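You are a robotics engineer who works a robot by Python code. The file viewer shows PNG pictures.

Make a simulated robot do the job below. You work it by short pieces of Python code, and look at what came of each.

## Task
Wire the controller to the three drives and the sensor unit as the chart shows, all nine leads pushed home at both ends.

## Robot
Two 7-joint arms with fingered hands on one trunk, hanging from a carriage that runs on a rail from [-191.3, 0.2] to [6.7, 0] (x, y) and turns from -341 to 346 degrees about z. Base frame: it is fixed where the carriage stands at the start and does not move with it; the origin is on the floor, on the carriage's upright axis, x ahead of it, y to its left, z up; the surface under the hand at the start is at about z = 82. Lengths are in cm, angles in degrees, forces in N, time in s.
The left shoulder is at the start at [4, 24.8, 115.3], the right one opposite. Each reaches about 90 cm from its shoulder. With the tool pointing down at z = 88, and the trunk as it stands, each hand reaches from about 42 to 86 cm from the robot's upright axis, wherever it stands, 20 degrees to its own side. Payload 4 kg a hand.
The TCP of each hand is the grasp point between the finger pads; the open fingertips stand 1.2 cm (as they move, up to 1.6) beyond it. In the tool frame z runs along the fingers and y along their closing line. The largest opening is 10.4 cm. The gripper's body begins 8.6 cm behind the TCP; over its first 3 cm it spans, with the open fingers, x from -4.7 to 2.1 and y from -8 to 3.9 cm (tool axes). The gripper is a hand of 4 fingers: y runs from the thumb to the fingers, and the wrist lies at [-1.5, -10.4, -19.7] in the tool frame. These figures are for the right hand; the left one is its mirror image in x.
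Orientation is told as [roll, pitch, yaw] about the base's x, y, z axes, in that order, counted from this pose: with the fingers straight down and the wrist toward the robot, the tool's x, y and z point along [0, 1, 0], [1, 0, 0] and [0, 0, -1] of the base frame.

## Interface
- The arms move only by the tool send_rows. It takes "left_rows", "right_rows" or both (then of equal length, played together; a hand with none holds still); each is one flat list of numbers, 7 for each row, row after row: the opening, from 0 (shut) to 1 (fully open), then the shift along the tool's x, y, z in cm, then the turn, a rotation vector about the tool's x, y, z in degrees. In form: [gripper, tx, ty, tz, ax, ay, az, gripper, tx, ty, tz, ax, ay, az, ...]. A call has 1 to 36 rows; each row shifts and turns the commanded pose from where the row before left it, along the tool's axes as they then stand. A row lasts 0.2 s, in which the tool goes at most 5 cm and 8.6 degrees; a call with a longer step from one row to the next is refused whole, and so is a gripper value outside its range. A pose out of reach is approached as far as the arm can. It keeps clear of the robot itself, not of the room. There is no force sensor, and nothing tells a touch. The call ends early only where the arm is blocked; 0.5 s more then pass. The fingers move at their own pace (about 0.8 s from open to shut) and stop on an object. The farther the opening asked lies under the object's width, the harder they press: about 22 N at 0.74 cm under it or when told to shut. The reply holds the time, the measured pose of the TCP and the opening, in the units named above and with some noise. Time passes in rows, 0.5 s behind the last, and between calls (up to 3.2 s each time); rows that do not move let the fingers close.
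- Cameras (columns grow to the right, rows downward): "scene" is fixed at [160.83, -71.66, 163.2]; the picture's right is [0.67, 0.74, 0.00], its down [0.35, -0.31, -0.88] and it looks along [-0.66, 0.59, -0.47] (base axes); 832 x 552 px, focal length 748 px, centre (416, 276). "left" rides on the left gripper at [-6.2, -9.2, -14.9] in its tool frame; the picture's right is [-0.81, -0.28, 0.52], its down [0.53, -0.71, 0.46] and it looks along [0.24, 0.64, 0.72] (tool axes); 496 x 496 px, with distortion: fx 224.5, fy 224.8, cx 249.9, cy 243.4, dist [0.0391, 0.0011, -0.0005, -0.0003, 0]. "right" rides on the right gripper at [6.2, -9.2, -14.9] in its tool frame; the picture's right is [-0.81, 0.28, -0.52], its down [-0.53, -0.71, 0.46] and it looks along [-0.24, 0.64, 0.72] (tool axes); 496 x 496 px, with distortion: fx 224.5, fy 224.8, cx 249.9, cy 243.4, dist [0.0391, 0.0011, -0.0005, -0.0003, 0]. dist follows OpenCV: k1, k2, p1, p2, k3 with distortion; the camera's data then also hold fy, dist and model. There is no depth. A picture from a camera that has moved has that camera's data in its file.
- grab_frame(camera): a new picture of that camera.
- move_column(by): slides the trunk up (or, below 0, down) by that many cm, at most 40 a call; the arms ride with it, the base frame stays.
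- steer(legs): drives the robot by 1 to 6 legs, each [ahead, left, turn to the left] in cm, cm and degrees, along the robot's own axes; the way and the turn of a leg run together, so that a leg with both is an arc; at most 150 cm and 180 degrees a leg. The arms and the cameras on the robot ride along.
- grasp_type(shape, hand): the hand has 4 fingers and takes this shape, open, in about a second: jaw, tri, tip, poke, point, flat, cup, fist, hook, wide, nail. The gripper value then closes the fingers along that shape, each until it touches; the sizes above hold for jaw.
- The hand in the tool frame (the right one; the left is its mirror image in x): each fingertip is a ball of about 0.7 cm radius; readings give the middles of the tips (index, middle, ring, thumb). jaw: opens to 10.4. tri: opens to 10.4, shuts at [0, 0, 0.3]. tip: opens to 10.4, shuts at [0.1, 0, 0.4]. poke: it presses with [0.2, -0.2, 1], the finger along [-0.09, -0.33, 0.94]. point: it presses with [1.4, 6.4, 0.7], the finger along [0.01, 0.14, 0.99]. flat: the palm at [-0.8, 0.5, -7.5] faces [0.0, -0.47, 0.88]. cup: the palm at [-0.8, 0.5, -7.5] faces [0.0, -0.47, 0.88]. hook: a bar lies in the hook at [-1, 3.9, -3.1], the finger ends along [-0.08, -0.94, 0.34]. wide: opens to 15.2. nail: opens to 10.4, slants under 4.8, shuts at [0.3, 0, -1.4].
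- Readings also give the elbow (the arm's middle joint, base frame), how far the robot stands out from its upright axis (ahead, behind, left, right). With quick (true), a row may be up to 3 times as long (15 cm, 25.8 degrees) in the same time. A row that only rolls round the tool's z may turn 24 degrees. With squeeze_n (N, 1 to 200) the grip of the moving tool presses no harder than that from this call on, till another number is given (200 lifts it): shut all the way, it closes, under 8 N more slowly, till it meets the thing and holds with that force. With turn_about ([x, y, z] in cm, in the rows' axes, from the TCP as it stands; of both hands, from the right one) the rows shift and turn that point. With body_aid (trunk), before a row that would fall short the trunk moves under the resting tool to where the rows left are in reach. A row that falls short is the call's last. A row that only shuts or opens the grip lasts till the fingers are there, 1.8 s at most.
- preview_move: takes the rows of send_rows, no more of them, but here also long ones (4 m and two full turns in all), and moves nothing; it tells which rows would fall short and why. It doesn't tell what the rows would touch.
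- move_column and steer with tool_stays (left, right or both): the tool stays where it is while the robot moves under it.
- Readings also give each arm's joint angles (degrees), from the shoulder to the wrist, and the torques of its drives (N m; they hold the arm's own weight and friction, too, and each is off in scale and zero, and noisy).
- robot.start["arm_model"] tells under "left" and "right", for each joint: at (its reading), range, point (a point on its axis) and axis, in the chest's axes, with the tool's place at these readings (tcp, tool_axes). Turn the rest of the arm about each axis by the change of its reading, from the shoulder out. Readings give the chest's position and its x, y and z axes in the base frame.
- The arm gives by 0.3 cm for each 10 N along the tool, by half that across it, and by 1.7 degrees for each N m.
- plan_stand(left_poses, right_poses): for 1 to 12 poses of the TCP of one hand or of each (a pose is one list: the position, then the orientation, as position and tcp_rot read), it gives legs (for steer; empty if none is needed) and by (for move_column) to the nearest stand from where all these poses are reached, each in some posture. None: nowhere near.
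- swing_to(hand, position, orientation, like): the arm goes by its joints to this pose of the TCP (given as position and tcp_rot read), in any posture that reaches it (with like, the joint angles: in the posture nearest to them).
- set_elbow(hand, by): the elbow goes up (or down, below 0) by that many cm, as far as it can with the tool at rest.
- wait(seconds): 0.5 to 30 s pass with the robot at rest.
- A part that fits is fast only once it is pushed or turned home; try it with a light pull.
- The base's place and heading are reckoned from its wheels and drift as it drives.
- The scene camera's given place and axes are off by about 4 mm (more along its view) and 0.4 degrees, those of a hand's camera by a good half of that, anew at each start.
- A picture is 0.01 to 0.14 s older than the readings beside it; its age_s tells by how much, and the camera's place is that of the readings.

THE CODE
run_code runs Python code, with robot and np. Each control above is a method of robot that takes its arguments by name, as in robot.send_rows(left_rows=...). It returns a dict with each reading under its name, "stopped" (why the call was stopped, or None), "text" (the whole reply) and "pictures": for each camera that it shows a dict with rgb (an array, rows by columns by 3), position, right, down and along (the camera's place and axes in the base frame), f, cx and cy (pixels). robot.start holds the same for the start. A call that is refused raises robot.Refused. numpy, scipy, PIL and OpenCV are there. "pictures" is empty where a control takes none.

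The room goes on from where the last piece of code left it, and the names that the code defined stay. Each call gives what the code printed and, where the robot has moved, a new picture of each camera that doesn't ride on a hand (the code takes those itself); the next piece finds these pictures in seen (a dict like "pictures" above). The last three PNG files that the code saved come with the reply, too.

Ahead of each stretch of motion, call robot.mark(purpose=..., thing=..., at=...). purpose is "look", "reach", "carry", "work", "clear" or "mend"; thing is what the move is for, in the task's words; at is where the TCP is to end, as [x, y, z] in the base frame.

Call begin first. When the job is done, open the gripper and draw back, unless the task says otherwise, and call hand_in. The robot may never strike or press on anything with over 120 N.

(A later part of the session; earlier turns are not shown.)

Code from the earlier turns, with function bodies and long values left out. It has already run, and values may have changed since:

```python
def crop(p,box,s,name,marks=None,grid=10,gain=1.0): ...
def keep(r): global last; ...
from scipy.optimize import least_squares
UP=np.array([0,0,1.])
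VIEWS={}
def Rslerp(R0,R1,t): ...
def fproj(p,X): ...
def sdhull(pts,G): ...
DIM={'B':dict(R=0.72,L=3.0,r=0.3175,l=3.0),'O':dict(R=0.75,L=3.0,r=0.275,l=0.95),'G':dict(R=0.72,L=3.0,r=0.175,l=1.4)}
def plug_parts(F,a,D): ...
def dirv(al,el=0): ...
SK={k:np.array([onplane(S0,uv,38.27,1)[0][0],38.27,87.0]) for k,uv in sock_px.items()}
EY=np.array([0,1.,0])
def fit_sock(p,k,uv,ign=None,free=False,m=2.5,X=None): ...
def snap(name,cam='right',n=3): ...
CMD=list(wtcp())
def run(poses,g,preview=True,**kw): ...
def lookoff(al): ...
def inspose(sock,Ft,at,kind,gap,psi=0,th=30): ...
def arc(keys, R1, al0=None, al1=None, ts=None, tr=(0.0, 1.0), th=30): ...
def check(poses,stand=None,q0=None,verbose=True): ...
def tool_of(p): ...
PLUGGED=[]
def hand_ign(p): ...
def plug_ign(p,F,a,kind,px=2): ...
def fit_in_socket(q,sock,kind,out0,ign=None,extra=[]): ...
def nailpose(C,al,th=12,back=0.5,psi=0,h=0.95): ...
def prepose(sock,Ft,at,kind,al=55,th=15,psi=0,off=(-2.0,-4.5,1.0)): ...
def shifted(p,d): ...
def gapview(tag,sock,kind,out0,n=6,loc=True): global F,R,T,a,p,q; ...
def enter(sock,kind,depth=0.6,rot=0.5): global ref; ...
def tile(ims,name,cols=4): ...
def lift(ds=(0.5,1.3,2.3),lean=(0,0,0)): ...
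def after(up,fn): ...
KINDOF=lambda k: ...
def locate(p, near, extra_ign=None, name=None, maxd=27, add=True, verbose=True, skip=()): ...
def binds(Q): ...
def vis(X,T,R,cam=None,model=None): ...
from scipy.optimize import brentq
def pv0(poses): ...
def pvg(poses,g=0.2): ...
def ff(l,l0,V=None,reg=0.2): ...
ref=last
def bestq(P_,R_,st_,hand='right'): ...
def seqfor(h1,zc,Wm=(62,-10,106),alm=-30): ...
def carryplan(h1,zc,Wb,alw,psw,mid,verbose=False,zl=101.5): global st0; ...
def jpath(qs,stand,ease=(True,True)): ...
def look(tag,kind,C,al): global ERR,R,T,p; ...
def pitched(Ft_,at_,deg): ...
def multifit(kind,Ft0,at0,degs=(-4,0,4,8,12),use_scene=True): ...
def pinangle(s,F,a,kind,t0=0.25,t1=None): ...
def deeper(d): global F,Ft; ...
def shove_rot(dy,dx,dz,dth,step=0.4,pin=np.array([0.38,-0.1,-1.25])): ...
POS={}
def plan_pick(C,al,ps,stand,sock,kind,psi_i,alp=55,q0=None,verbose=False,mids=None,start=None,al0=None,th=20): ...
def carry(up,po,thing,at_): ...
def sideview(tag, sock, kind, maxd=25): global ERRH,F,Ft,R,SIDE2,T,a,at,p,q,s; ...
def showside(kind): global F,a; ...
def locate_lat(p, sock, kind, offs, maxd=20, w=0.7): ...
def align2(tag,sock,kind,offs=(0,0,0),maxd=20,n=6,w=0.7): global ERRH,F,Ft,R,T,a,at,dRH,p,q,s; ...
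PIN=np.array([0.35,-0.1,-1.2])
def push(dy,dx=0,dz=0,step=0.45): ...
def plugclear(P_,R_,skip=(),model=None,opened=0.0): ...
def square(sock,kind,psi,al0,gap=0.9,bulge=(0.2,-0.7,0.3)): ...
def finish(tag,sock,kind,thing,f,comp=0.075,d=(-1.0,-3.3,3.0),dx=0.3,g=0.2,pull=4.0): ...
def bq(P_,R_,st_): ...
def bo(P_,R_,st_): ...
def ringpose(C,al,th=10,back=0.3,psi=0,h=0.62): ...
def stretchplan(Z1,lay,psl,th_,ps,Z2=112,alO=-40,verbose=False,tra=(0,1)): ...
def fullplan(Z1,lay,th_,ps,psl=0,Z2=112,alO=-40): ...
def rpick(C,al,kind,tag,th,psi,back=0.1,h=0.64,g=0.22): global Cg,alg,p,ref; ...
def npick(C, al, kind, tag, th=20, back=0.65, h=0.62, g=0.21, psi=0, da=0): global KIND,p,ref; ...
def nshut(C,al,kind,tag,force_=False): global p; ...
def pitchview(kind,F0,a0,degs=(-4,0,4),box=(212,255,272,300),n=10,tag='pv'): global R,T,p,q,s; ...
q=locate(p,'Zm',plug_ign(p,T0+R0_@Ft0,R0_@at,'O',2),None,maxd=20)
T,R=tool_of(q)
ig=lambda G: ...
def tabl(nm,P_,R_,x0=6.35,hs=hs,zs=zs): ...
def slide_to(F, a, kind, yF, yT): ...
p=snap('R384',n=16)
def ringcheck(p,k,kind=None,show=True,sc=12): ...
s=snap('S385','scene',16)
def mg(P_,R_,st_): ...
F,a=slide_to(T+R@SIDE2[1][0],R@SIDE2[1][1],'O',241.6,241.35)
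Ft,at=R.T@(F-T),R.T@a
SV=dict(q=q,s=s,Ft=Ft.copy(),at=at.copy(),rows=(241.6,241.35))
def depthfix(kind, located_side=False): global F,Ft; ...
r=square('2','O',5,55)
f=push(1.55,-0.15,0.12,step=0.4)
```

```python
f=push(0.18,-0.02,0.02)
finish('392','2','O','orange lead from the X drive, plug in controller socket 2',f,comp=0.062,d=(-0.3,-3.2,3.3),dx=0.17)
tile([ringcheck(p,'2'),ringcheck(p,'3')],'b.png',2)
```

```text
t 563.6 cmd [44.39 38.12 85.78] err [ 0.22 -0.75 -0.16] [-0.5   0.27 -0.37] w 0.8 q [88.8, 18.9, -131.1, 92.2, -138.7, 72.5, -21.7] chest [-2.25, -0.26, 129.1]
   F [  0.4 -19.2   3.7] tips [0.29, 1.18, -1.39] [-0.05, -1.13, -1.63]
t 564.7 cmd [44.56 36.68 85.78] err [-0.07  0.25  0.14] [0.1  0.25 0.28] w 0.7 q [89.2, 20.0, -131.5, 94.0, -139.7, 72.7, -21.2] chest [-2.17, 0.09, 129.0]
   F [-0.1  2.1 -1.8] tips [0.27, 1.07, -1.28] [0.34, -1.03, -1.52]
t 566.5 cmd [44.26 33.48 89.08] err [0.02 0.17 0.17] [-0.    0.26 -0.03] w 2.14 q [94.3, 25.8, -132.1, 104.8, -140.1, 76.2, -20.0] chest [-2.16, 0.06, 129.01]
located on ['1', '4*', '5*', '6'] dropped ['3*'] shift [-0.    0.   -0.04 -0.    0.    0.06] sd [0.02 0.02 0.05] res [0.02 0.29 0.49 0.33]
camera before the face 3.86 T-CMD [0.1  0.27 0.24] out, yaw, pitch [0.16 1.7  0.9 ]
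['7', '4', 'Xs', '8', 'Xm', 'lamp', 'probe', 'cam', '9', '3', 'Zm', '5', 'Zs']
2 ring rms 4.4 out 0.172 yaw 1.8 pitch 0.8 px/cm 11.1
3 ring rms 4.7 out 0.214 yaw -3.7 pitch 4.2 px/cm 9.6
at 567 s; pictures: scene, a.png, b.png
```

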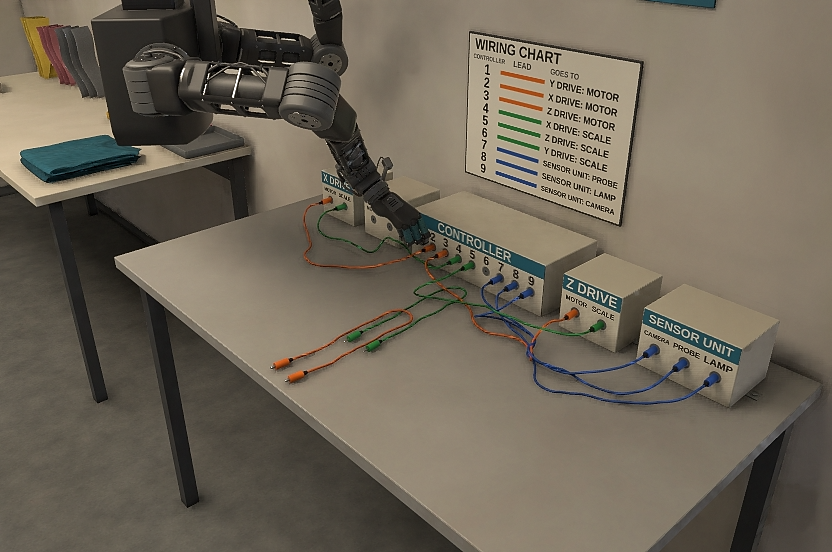

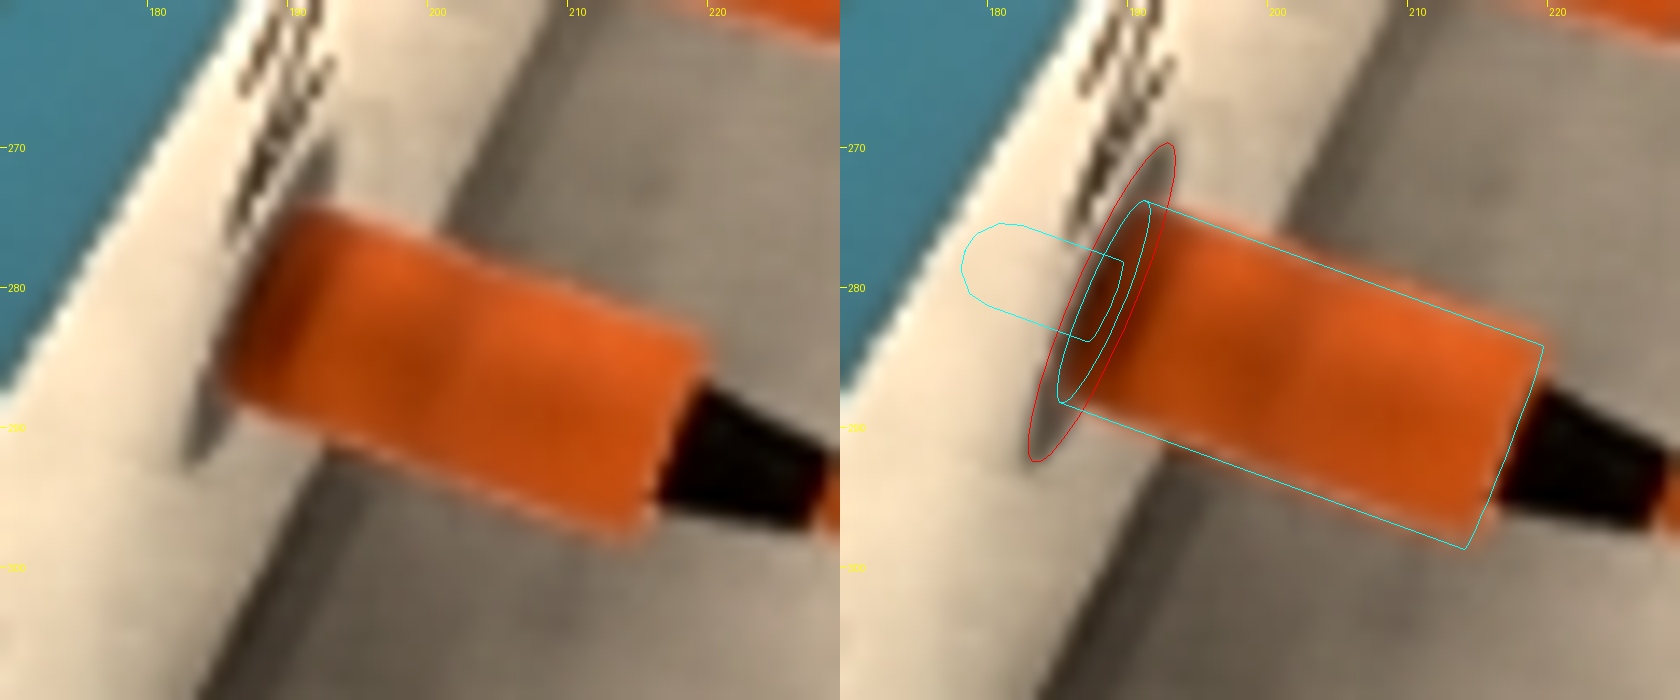

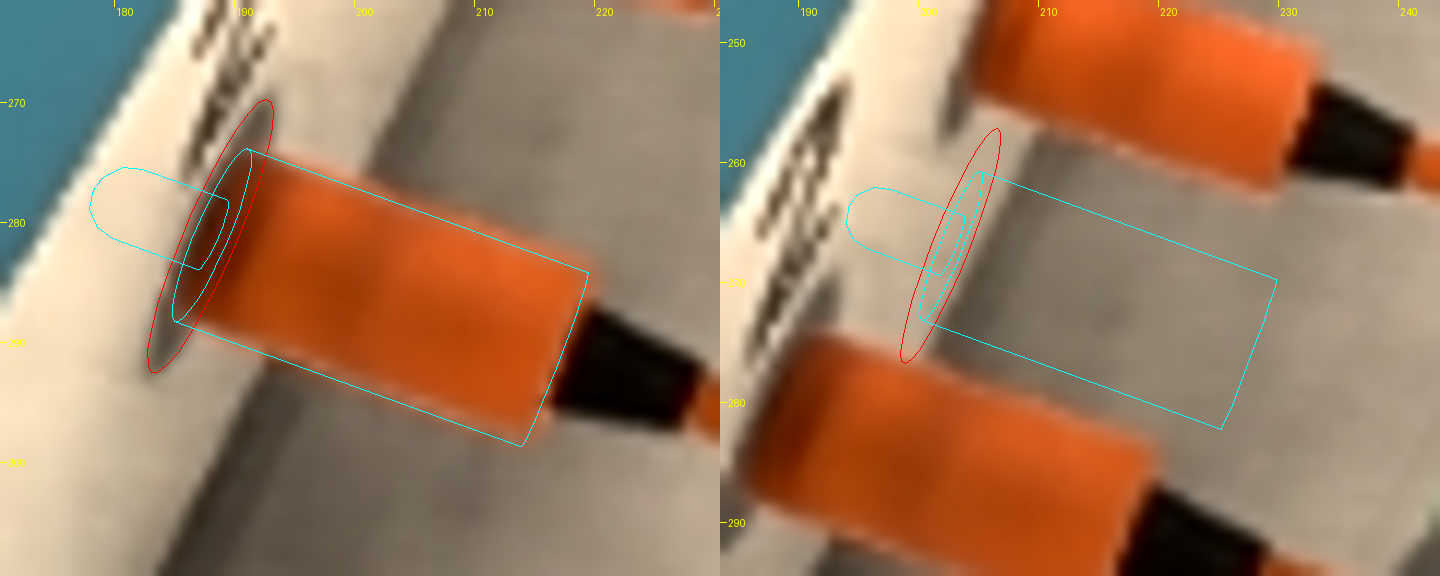

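```python
from scipy.ndimage import map_coordinates
def rear_out(p,k,kind=None,verbose=True):
    # ring located in the picture, then the step from body to boot along the plug's top line
    kind=kind or KINDOF(k); hi=hand_ign(p); pl=list(PLUGGED)
    q_=locate(p,k,plug_ign(p,SK[k],EY,kind,2),None,maxd=20,verbose=False)
    def move(q_,uv,X):
        r=least_squares(lambda d:fproj(shifted(q_,q_['R'][:,:2]@d),X)[0]-uv,np.zeros(2)); return shifted(q_,q_['R'][:,:2]@r.x)
    for it in range(2):
        body=fproj(q_,plug_parts(SK[k],EY,DIM[kind])['body']); ign=lambda G: hi(G)|(sdhull(body,G)<1.0)
        x,e=fit_sock(q_,k,fproj(q_,SK[k])[0],ign,m=2.0); d0=x[:2]-fproj(q_,SK[k])[0]; q_=move(q_,x[:2],SK[k])
    y,(F_,a_)=fit_in_socket(q_,k,kind,0.03,hi); a_=dirv(90+y[1],0)
    v=q_['position']-(SK[k]-a_*2.75); side=np.cross(a_,v); side/=np.linalg.norm(side); upv=np.cross(side,a_)
    ts=np.linspace(2.2,3.4,121); ch={'O':0,'G':1,'B':2}[kind]; res=[]
    rad=0.685 if v@a_>0 else 0.45   # seen from ahead the body's rim hides the boot's root
    for lin in (1,2.2):
        I=(p['flt'][...,ch]/255.)**lin; pr=0
        for o_ in (-0.15,0,0.15):
            u=fproj(q_,SK[k]-ts[:,None]*a_+upv*np.sqrt(rad**2-o_**2)+side*o_); pr=pr+map_coordinates(I,[u[:,1],u[:,0]],order=3)
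        h_=(pr[10:30].mean()+pr[-25:-5].mean())/2; i=30+np.argmax(pr[30:]<h_); res.append(ts[i-1]+0.01*(pr[i-1]-h_)/(pr[i-1]-pr[i])-2.75)
    if verbose: print(k,kind,'rear out %.3f (linear %.3f)'%tuple(res),'view %.0f deg'%np.degrees(np.arcsin(v@a_/np.linalg.norm(v))),'px/cm %.0f'%np.linalg.norm(np.diff(fproj(q_,[SK[k],SK[k]-EY]),axis=0)))
    return res
print([k for k in VIEWS if k[0]=='R'][-70:])
for v_,ks_ in (('R392',('2','3','4','5')),('R342',('3','4')),('R374',('3','4','5','7')),('R363',('Zm',)),('R384',('Zm','Zs'))):
    print(v_)
    for k in ks_:
        try: rear_out(VIEWS[v_],k)
        except Exception as ex: print(k,ex)
```

```text
['R320', 'R321', 'R3212', 'R322', 'R323', 'R324', 'R325', 'R326', 'R327', 'R332', 'R333', 'R3332', 'R334', 'R335', 'R336', 'R337', 'R338', 'R339', 'R340', 'R341', 'R342', 'R344', 'R345', 'R3452', 'R346', 'R347', 'R349', 'R3492', 'R350', 'R351', 'R352', 'R353', 'R354', 'R3542', 'R355', 'R356', 'R357', 'R358', 'R359', 'R360', 'R361', 'R362', 'R363', 'R365', 'R366', 'R3662', 'R368', 'R370', 'R371', 'R372', 'R373', 'R374', 'R376', 'R377', 'R3772', 'R378', 'R379', 'R380', 'R381', 'R382', 'R383', 'R384', 'R386', 'R387', 'R3872', 'R388', 'R389', 'R390', 'R391', 'R392']
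R392
2 O rear out 0.077 (linear 0.050) view -2 deg px/cm 11
3 O rear out 0.097 (linear 0.071) view -2 deg px/cm 10
4 G rear out 0.087 (linear 0.067) view -3 deg px/cm 9
5 G rear out 0.104 (linear 0.085) view -2 deg px/cm 8
R342
3 O rear out 0.039 (linear 0.010) view 3 deg px/cm 11
4 G rear out 0.080 (linear 0.058) view 1 deg px/cm 10
R374
3 O rear out 0.040 (linear 0.021) view -4 deg px/cm 14
4 G rear out 0.047 (linear 0.035) view -4 deg px/cm 12
5 G rear out 0.041 (linear 0.029) view -4 deg px/cm 11
7 B rear out 0.056 (linear 0.021) view -3 deg px/cm 9
R363
Zm O rear out 0.060 (linear 0.032) view -1 deg px/cm 11
R384
Zm O rear out 0.059 (linear 0.041) view -3 deg px/cm 14
Zs G rear out 0.083 (linear 0.066) view -4 deg px/cm 11
at 567 s; pictures: none, as the robot has not moved
```

```python
PLUGGED.append('2')
C,al=POS['O2b']; PS=-3; Pk,Rk=nailpose(C,al,20,back=0.6,psi=PS,h=0.62); Pl=Pk+lookoff(al)+UP*2.0; tail=[(Pk+UP*2,Rk),(Pk,Rk)]
po=arc([CMD[0]+[3,-7,2],(CMD[0]+Pl)/2+[1,0,3],Pl],Rk,al0=90,al1=al,th=20)
c,Q=check(po+tail); t_=pvg(po+tail,0.21); print(binds(Q),t_,min(plugclear(*x_) for x_ in po))
if 'every' in t_:
    robot.mark(purpose='reach',thing='plug of the last orange lead',at=[float(v) for v in Pk])
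    r=run(po,0.21); C1,al1=look('393','O',C,al)
```

```text
n 26 cost 642 margin 15 clear arm/hand/trunk [11.96 -0.01 17.78] other arm 33.6 end q [  70.   70. -116.   66.  -61.   83.   50.]
j3@0:15 every row is in reach (3.42, '2', 3)
t 571.7 cmd [63.26 -8.77 86.51] err [-0.01  0.06  0.07] [ 0.02  0.3  -0.06] w 2.23 q [76.1, 70.9, -112.4, 67.6, -63.9, 91.5, 53.7] chest [-2.22, 0.14, 128.79]
ERR [-0.03  0.17  0.06] [ 61.49 -12.03  82.39] al -93.8 rms 5.5 moved [-0.02 -0.06  0.  ]
at 572 s; pictures: scene, a.png
```

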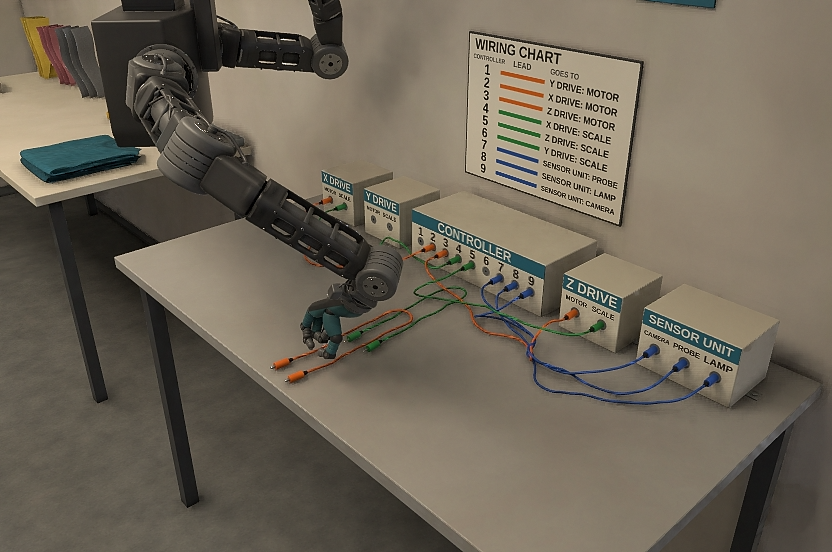

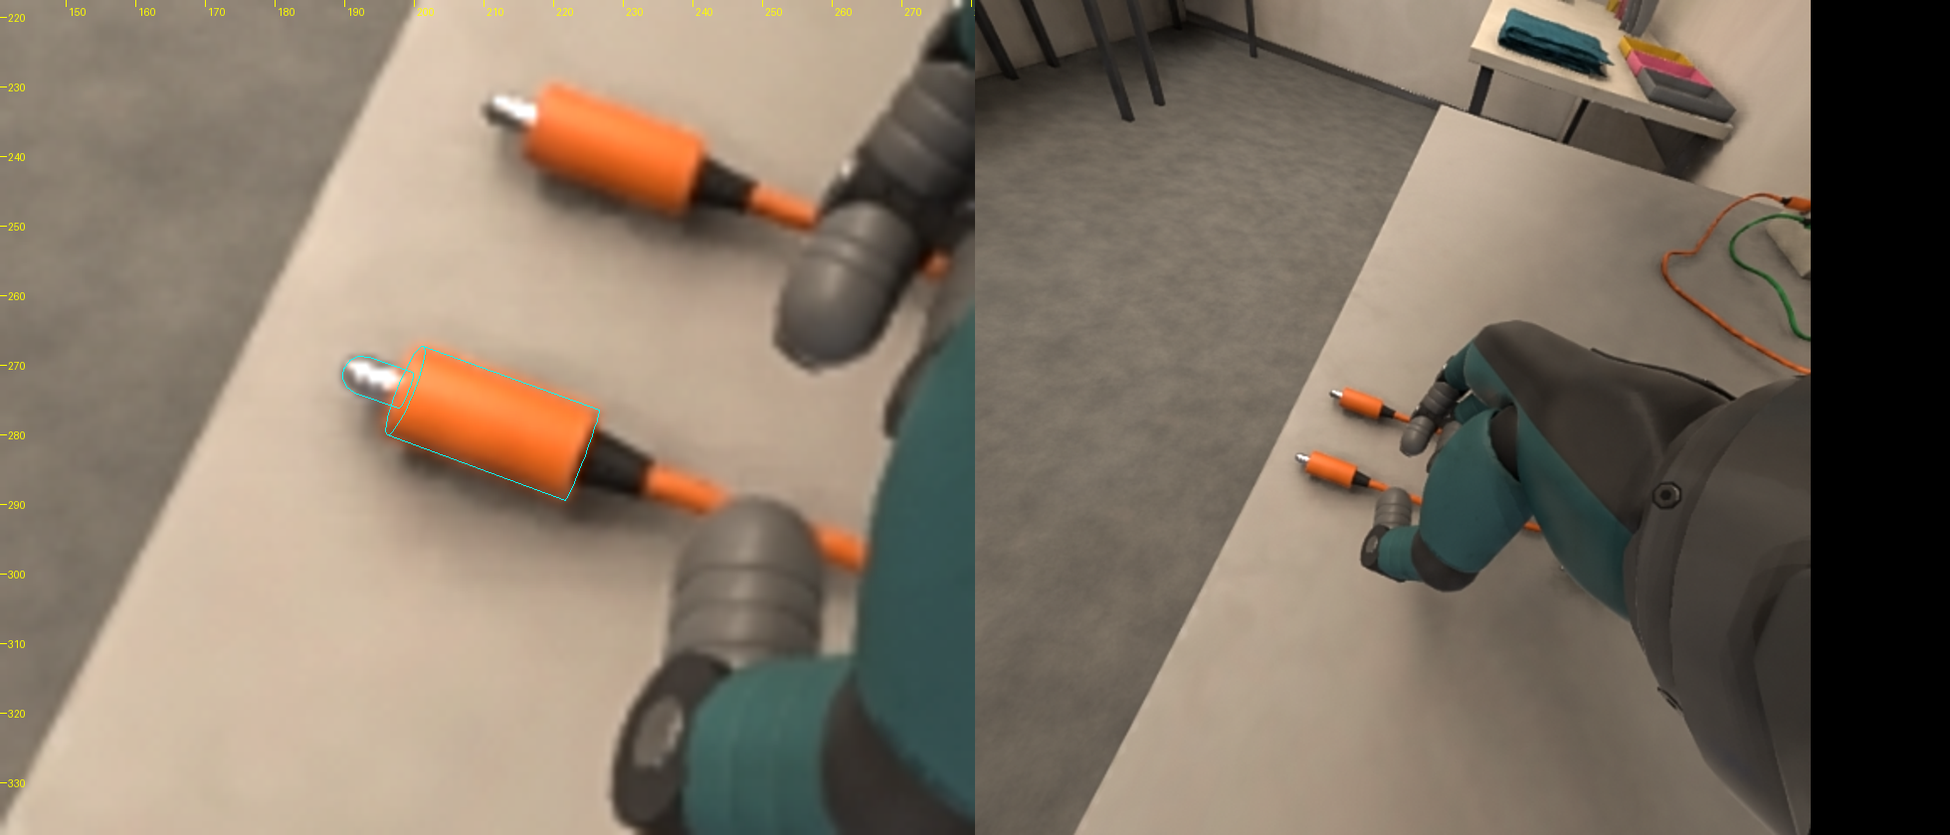

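```python
ok=npick(C1,al1,'O','394',back=0.6,psi=-2,h=0.62); print(ok)
Pk,Rk=CMD[0].copy(),CMD[1].copy(); up=lift(lean=(0,0.4,0))
Pp,Rp=prepose('1',Ft,at,'O',al=55,th=20,psi=2,off=(-0.8,-3.8,2.2))
po=after(up,lambda:arc([Pk+[-0.5,3,8],np.array([55,5,97.]),np.array([43,22,94.]),Pp],Rp,al0=al1,al1=55,tr=(0.1,1),th=20))
Pi,Ri=inspose('1',Ft,at,'O',0.8,5,20); I=[(Pp+(Pi-Pp)*t,Rslerp(Rp,Ri,t)) for t in (0.25,0.5,0.75,1)]+[(Pi+EY*3.2,Ri)]
c,Q=check(up+po+I); t_=pv0(up+po+I); print(binds(Q),t_,'vis',vis(Pp+Rp@(Ft+at*0.5),Pp,Rp),min(plugclear(*x_) for x_ in po+I[:-1]))
if ok and 'every' in t_ and carry(up,po,'last orange lead, plug to controller socket 1',[40.1,37,86]): sideview('395','1','O')
```

```text
t 573.1 cmd [ 61.5  -11.86  80.85] err [-0.09  0.24  0.51] [-0.05  0.71  0.01] w 2.39 q [68.7, 69.6, -113.5, 65.0, -62.0, 85.7, 48.7] chest [-2.2, 0.11, 128.82]
on the table F [-2.65 -0.37 13.7 ] pinch behind the front 2.10 lateral 0.10 above 0.43, plug turned -0.9, rms 5.6
shut 574.0 1.5 [ 0.37  1.33 -1.54] [ 0.29 -1.08 -1.69]
on the table [ 2.23  0.25 -0.44] [ 0.94 -0.03  0.34] 6.4
True
n 29 cost 1057 margin 12 clear arm/hand/trunk [ 5.89  0.3  15.36] other arm 24.7 end q [  85.   17. -127.   94. -141.   79.  -19.]
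j6@10:12 every row is in reach vis 1.818676277728204 (0.91, '2', 1)
t 575.1 cmd [ 61.5  -11.46  83.15] err [0.1  0.19 0.04] [0.02 0.3  0.02] w 1.11 q [71.2, 72.2, -112.7, 68.9, -63.9, 87.4, 51.1] chest [-2.22, 0.16, 128.79]
[0.26, 1.33, -1.43] [0.25, -1.09, -1.59]
t 579.9 cmd [37.43 32.81 87.73] err [0.12 0.25 0.34] [ 0.15 -0.24 -0.01] w 1.05 q [87.5, 11.3, -123.8, 93.5, -115.8, 94.9, 5.6] chest [-2.23, 0.08, 128.63]
[0.41, 1.22, -1.56] [0.25, -1.15, -1.44]
no socket in view
was [ 2.23  0.25 -0.44] [ 0.94 -0.03  0.34] hand only [ 2.32 -0.04 -0.39] [ 0.94 -0.02  0.35]
   -5 [ 2.26  0.07 -0.22] [ 0.93 -0.02  0.36] 6.226 [407.8 235.2]
   0 [ 2.26  0.07 -0.22] [ 0.93 -0.02  0.35] 6.226 [407.8 235.2]
   5 [ 2.4  -0.04 -0.36] [ 0.96 -0.06  0.29] 6.309 [408.1 234. ]
   10 [ 2.37 -0.01 -0.3 ] [ 0.95 -0.07  0.29] 6.266 [408.  234.3]
T-CMD [0.01 0.4  0.15] took 1
at 580 s; pictures: scene, b.png, a.png
```

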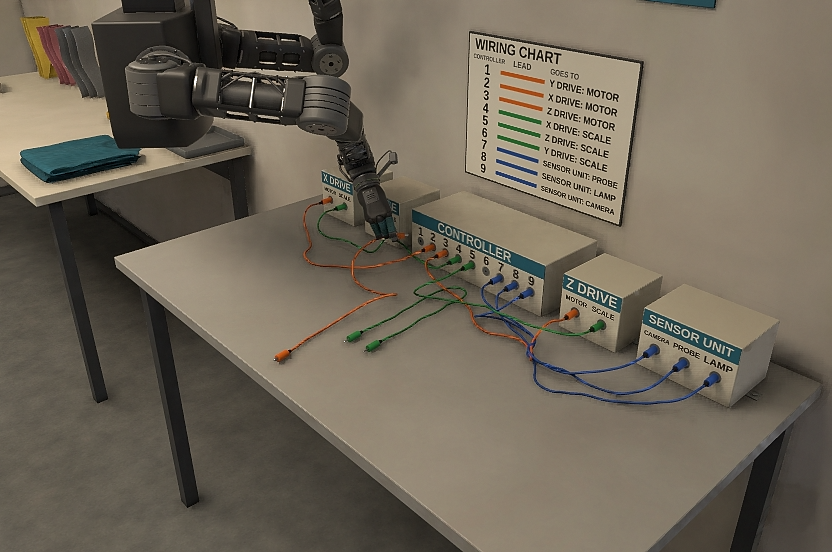

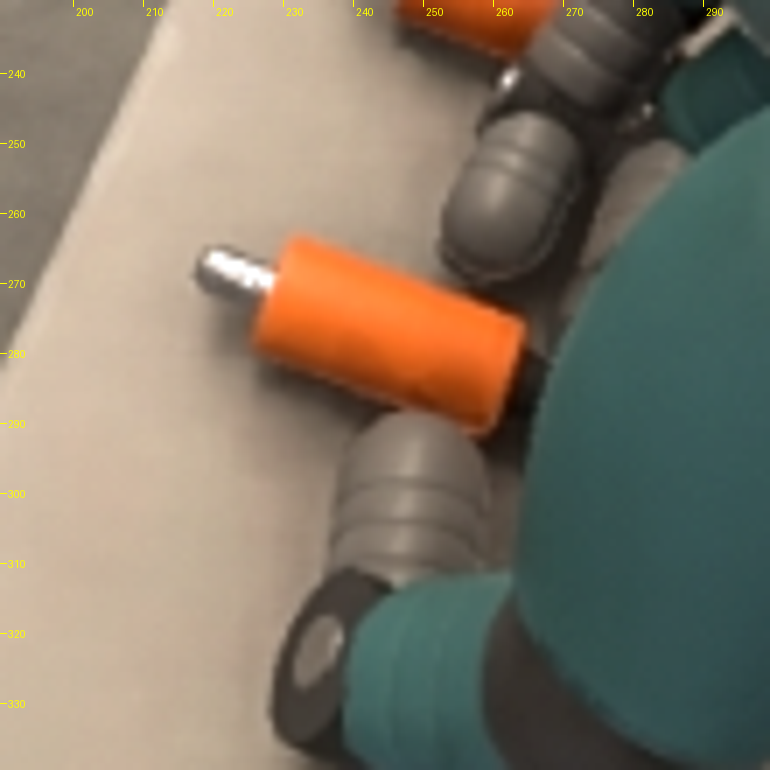

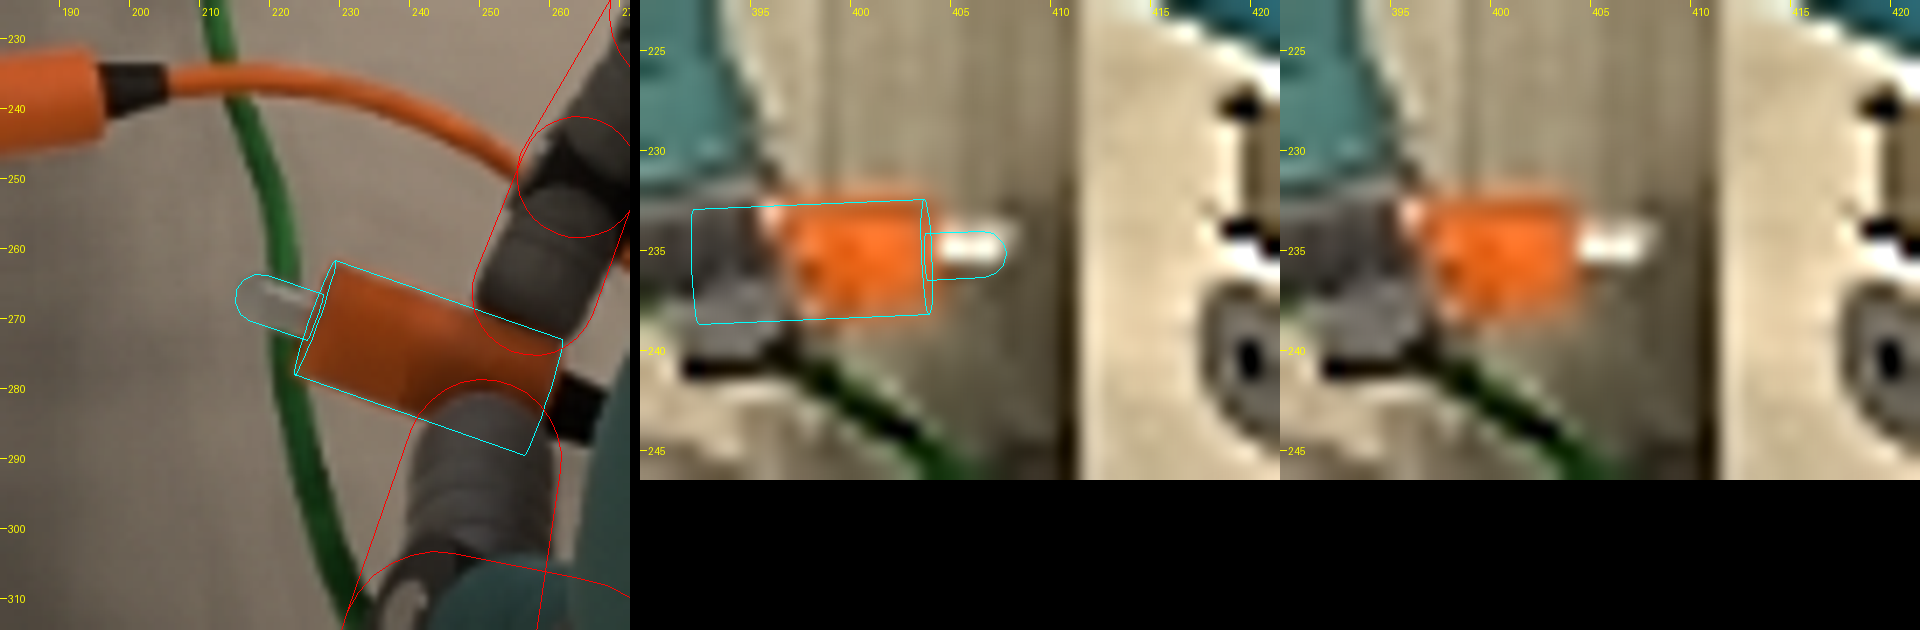

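```python
F,a=slide_to(T+R@SIDE2[1][0],R@SIDE2[1][1],'O',235.05,234.85); Ft,at=R.T@(F-T),R.T@a; print(Ft,at)
SV=dict(q=q,s=s,Ft=Ft.copy(),at=at.copy(),rows=(235.05,234.85)); ERRH=np.array([0.02,0.25,0.18])
r=square('1','O',5,55)
if r is not None: d=align2('396','1','O',w=0); t=depthfix('O')
```

```text
pin length 0.9454921259509397
[ 2.28  0.03 -0.28] [ 0.94 -0.03  0.35]
n 6 cost 149 margin 18 clear arm/hand/trunk [ 6.89  3.94 15.58] other arm 25.5 end q [  84.   23. -125.  102. -146.   82.  -19.]
tip before the face [3.2, 2.9, 2.5, 1.9, 1.2, 0.9] fingers to seated plugs [4.66, 3.55, 2.54, 1.54, 0.96, 0.76]
t 581.7 cmd [40.1  34.69 85.48] err [ 0.08 -0.14  0.18] [-0.04  0.01 -0.01] w 1.05 q [92.6, 16.3, -136.0, 101.8, -138.8, 75.9, -11.1] chest [-2.24, 0.06, 128.63]
[0.41, 1.22, -1.56] [0.25, -1.15, -1.44]
located on ['1', '2*', '4*', '5*'] dropped ['3*'] shift [-0.01  0.06  0.01 -0.   -0.02  0.15] sd [0.04 0.01 0.06] res [0.03 0.39 0.48 0.05]
along the sight: reading minus located 0.00
was [ 2.28  0.03 -0.28] [ 0.94 -0.03  0.35]
now [ 2.3   0.02 -0.28] [ 0.94 -0.02  0.35] 3.8 T-CMD [0.07 0.16 0.18]
tip-socket [ 0.05 -0.97 -0.01] yaw -0.4 pitch -0.2
offset [-0.01  0.06  0.01] depth change 0.03
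at 582 s; pictures: scene, a.png
```

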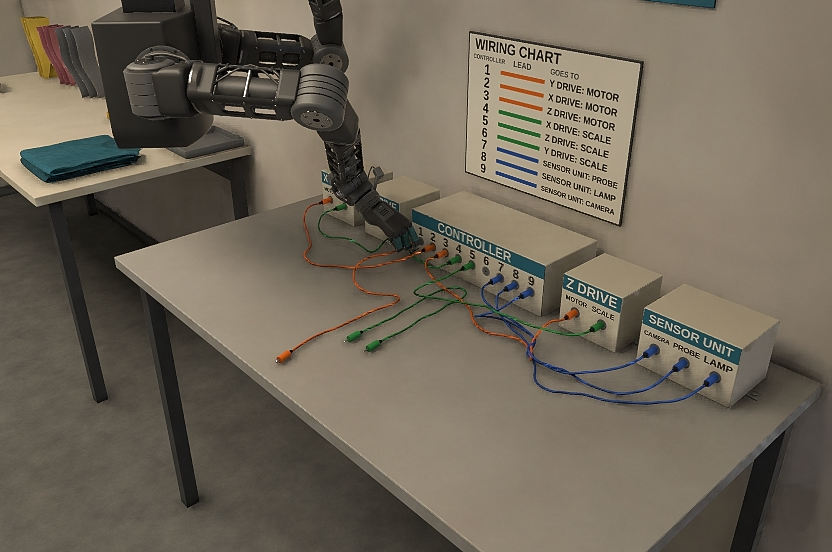

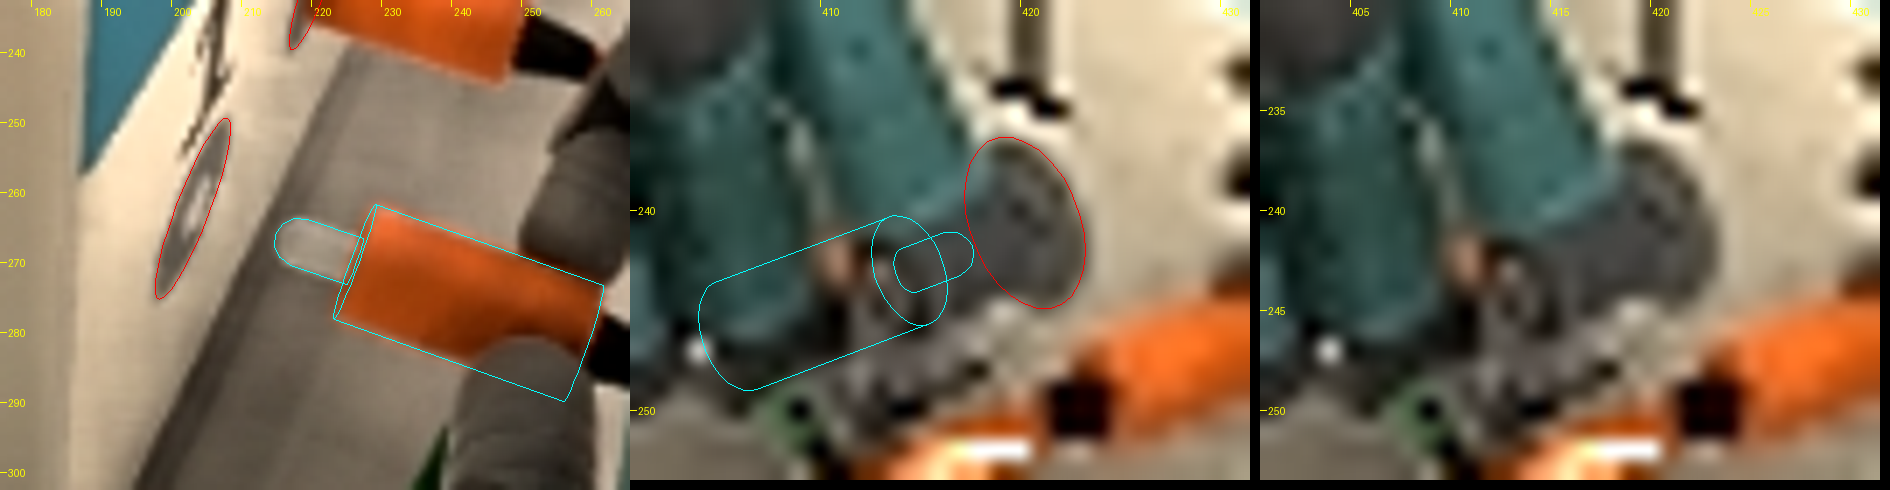

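```python
robot.mark(purpose='work',thing='last orange lead, push the plug into controller socket 1',at=[40.1,36.6,85.5])
f=enter('1','O',depth=0.45,rot=0.5); f=ff(last,ref,PIN,0.1)[0]; print(f)
x=gapview('397','1','O',0.7)
```

```text
t 583.0 cmd [40.06 36.1  85.49] err [ 0.25 -0.04  0.11] [-0.13  0.01 -0.19] w 1.04 q [92.1, 15.0, -135.2, 98.9, -137.6, 75.1, -12.5] chest [-2.22, -0.06, 128.54]
F [-0.93 -4.45  1.45] [[0.26, 1.22, -1.4], [-0.86, -0.24, -5.87], [-2.54, -0.3, -6.61], [0.21, -1.09, -1.66]]
[-0.82 -4.3   1.48]
located on ['1', '4*'] dropped ['3*'] shift [ 0.    0.09  0.02 -0.   -0.01  0.06] sd [0.05 0.01 0.07] res [0.   0.13]
camera before the face 1.80 T-CMD [0.15 0.08 0.2 ] out, yaw, pitch [ 0.71  3.17 -0.74]
at 583 s; pictures: scene, a.png
```

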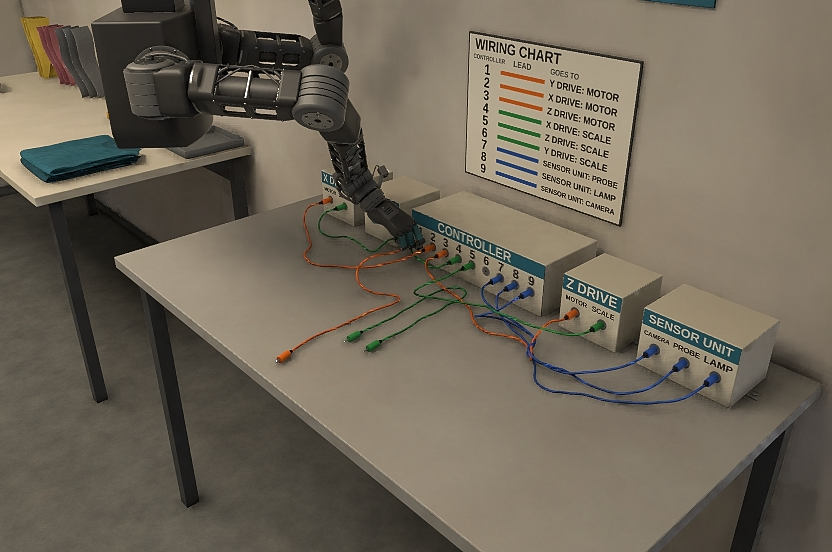

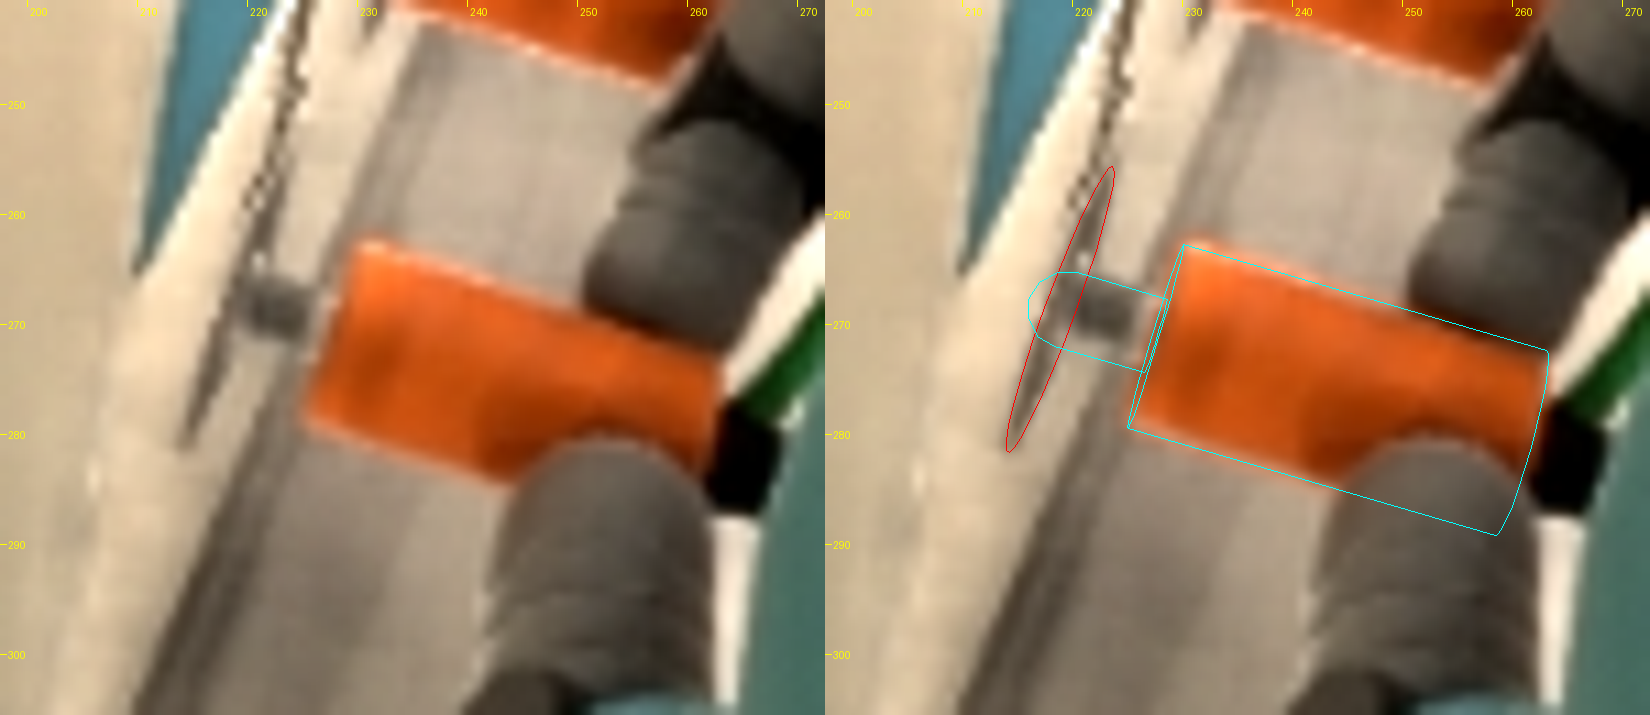

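```python
P0=CMD[0].copy(); run([(P0+np.array(d_),CMD[1]) for d_ in ((-0.17,0.35,0.03),(-0.23,0.75,0.06),(-0.28,1.15,0.09),(-0.32,1.55,0.12))],0)
f=ff(last,ref,PIN,0.1)[0]; print(f,last['right_fingertips']); x=gapview('398','1','O',0.05)
```

```text
t 584.3 cmd [39.74 37.65 85.61] err [ 0.29 -0.66 -0.05] [-0.43 -0.08 -0.62] w 1.04 q [91.4, 13.5, -134.3, 96.6, -136.5, 75.1, -13.6] chest [-2.14, -0.11, 128.58]
[  1.41 -15.25   4.27] [[0.36, 1.28, -1.35], [-0.88, -0.19, -5.81], [-2.54, -0.3, -6.61], [0.09, -0.95, -1.59]]
located on ['4*'] dropped [] shift [-0.    0.06 -0.   -0.    0.    0.02] sd [0.14 0.06 0.08] res [0.05]
camera before the face 0.85 T-CMD [ 0.31 -0.65 -0.  ] out, yaw, pitch [0.03 2.23 1.01]
at 584 s; pictures: scene, a.png
```

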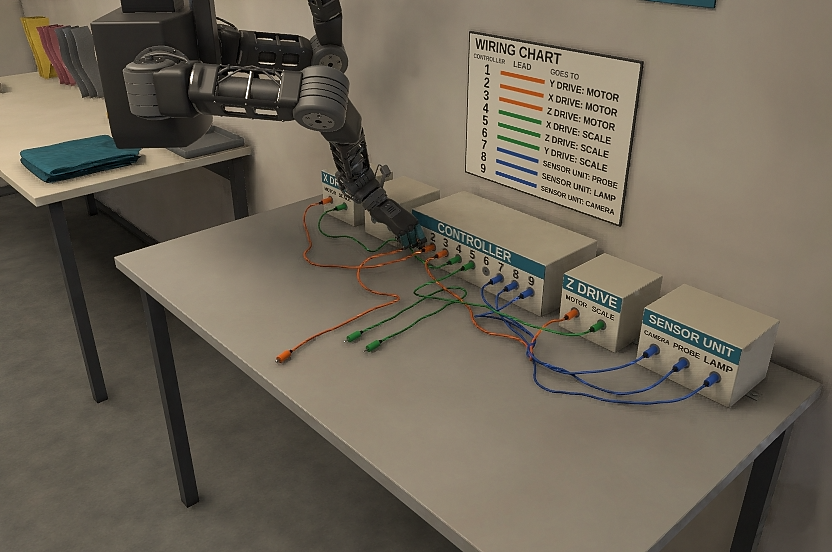

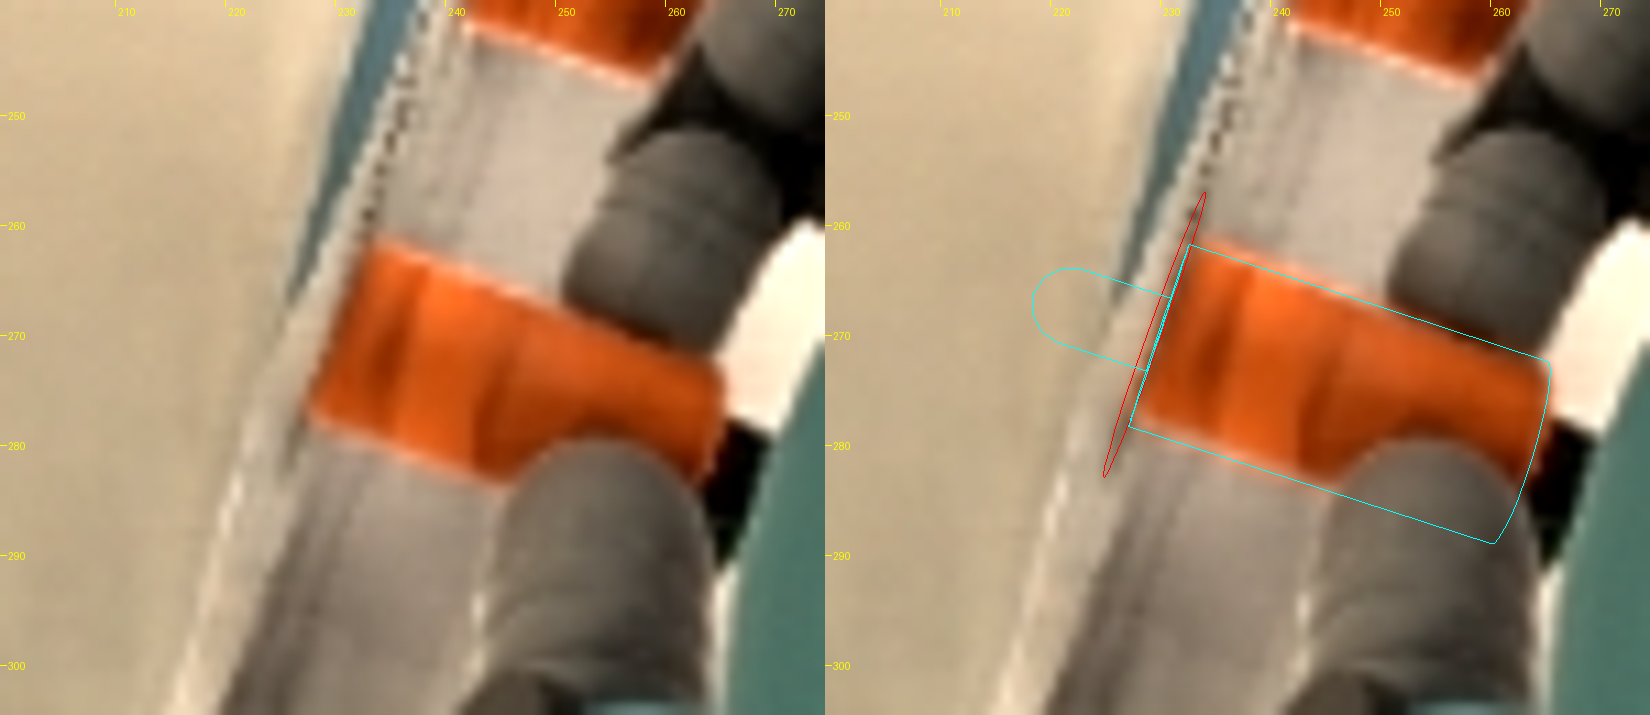

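```python
f=push(0.2,-0.05,0.02)
finish('399','1','O','last orange lead, plug in controller socket 1',f,comp=0.062,d=(-0.3,-3.2,3.3),dx=0.28)
for k in ('1','2','3','4'): rear_out(p,k)
s=snap('S400','scene',16); crop(s,(250,190,480,380),7,'b.png',gain=1.3)
```

```text
t 584.8 cmd [39.69 37.85 85.63] err [ 0.33 -0.83 -0.06] [-0.43 -0.08 -0.62] w 1.05 q [91.4, 13.5, -134.3, 96.4, -136.3, 75.1, -13.7] chest [-2.15, -0.13, 128.58]
   F [  1.2 -18.    4.6] tips [0.36, 1.28, -1.35] [0.05, -0.9, -1.55]
t 585.7 cmd [39.97 36.49 85.63] err [0.08 0.14 0.05] [-0.23  0.02 -0.4 ] w 0.98 q [91.8, 14.5, -134.7, 98.1, -137.2, 75.1, -13.1] chest [-2.23, -0.07, 128.57]
   F [ 1.4 -1.3 -1.8] tips [0.73, 1.31, -1.33] [0.38, -0.99, -1.58]
located on ['4*'] dropped [] shift [-0.01  0.09 -0.01 -0.    0.    0.03] sd [0.14 0.06 0.08] res [0.08]
camera before the face 1.16 T-CMD [0.01 0.31 0.22] out, yaw, pitch [ 0.01  1.98 -0.16]
1 O rear out 0.063 (linear 0.016) view 5 deg px/cm 12
2 O rear out -14.944 (linear -59.203) view 5 deg px/cm 11
3 O rear out -0.269 (linear -0.271) view 5 deg px/cm 9
4 G rear out -0.367 (linear -0.351) view 1 deg px/cm 8
at 586 s; pictures: scene, a.png, b.png
```

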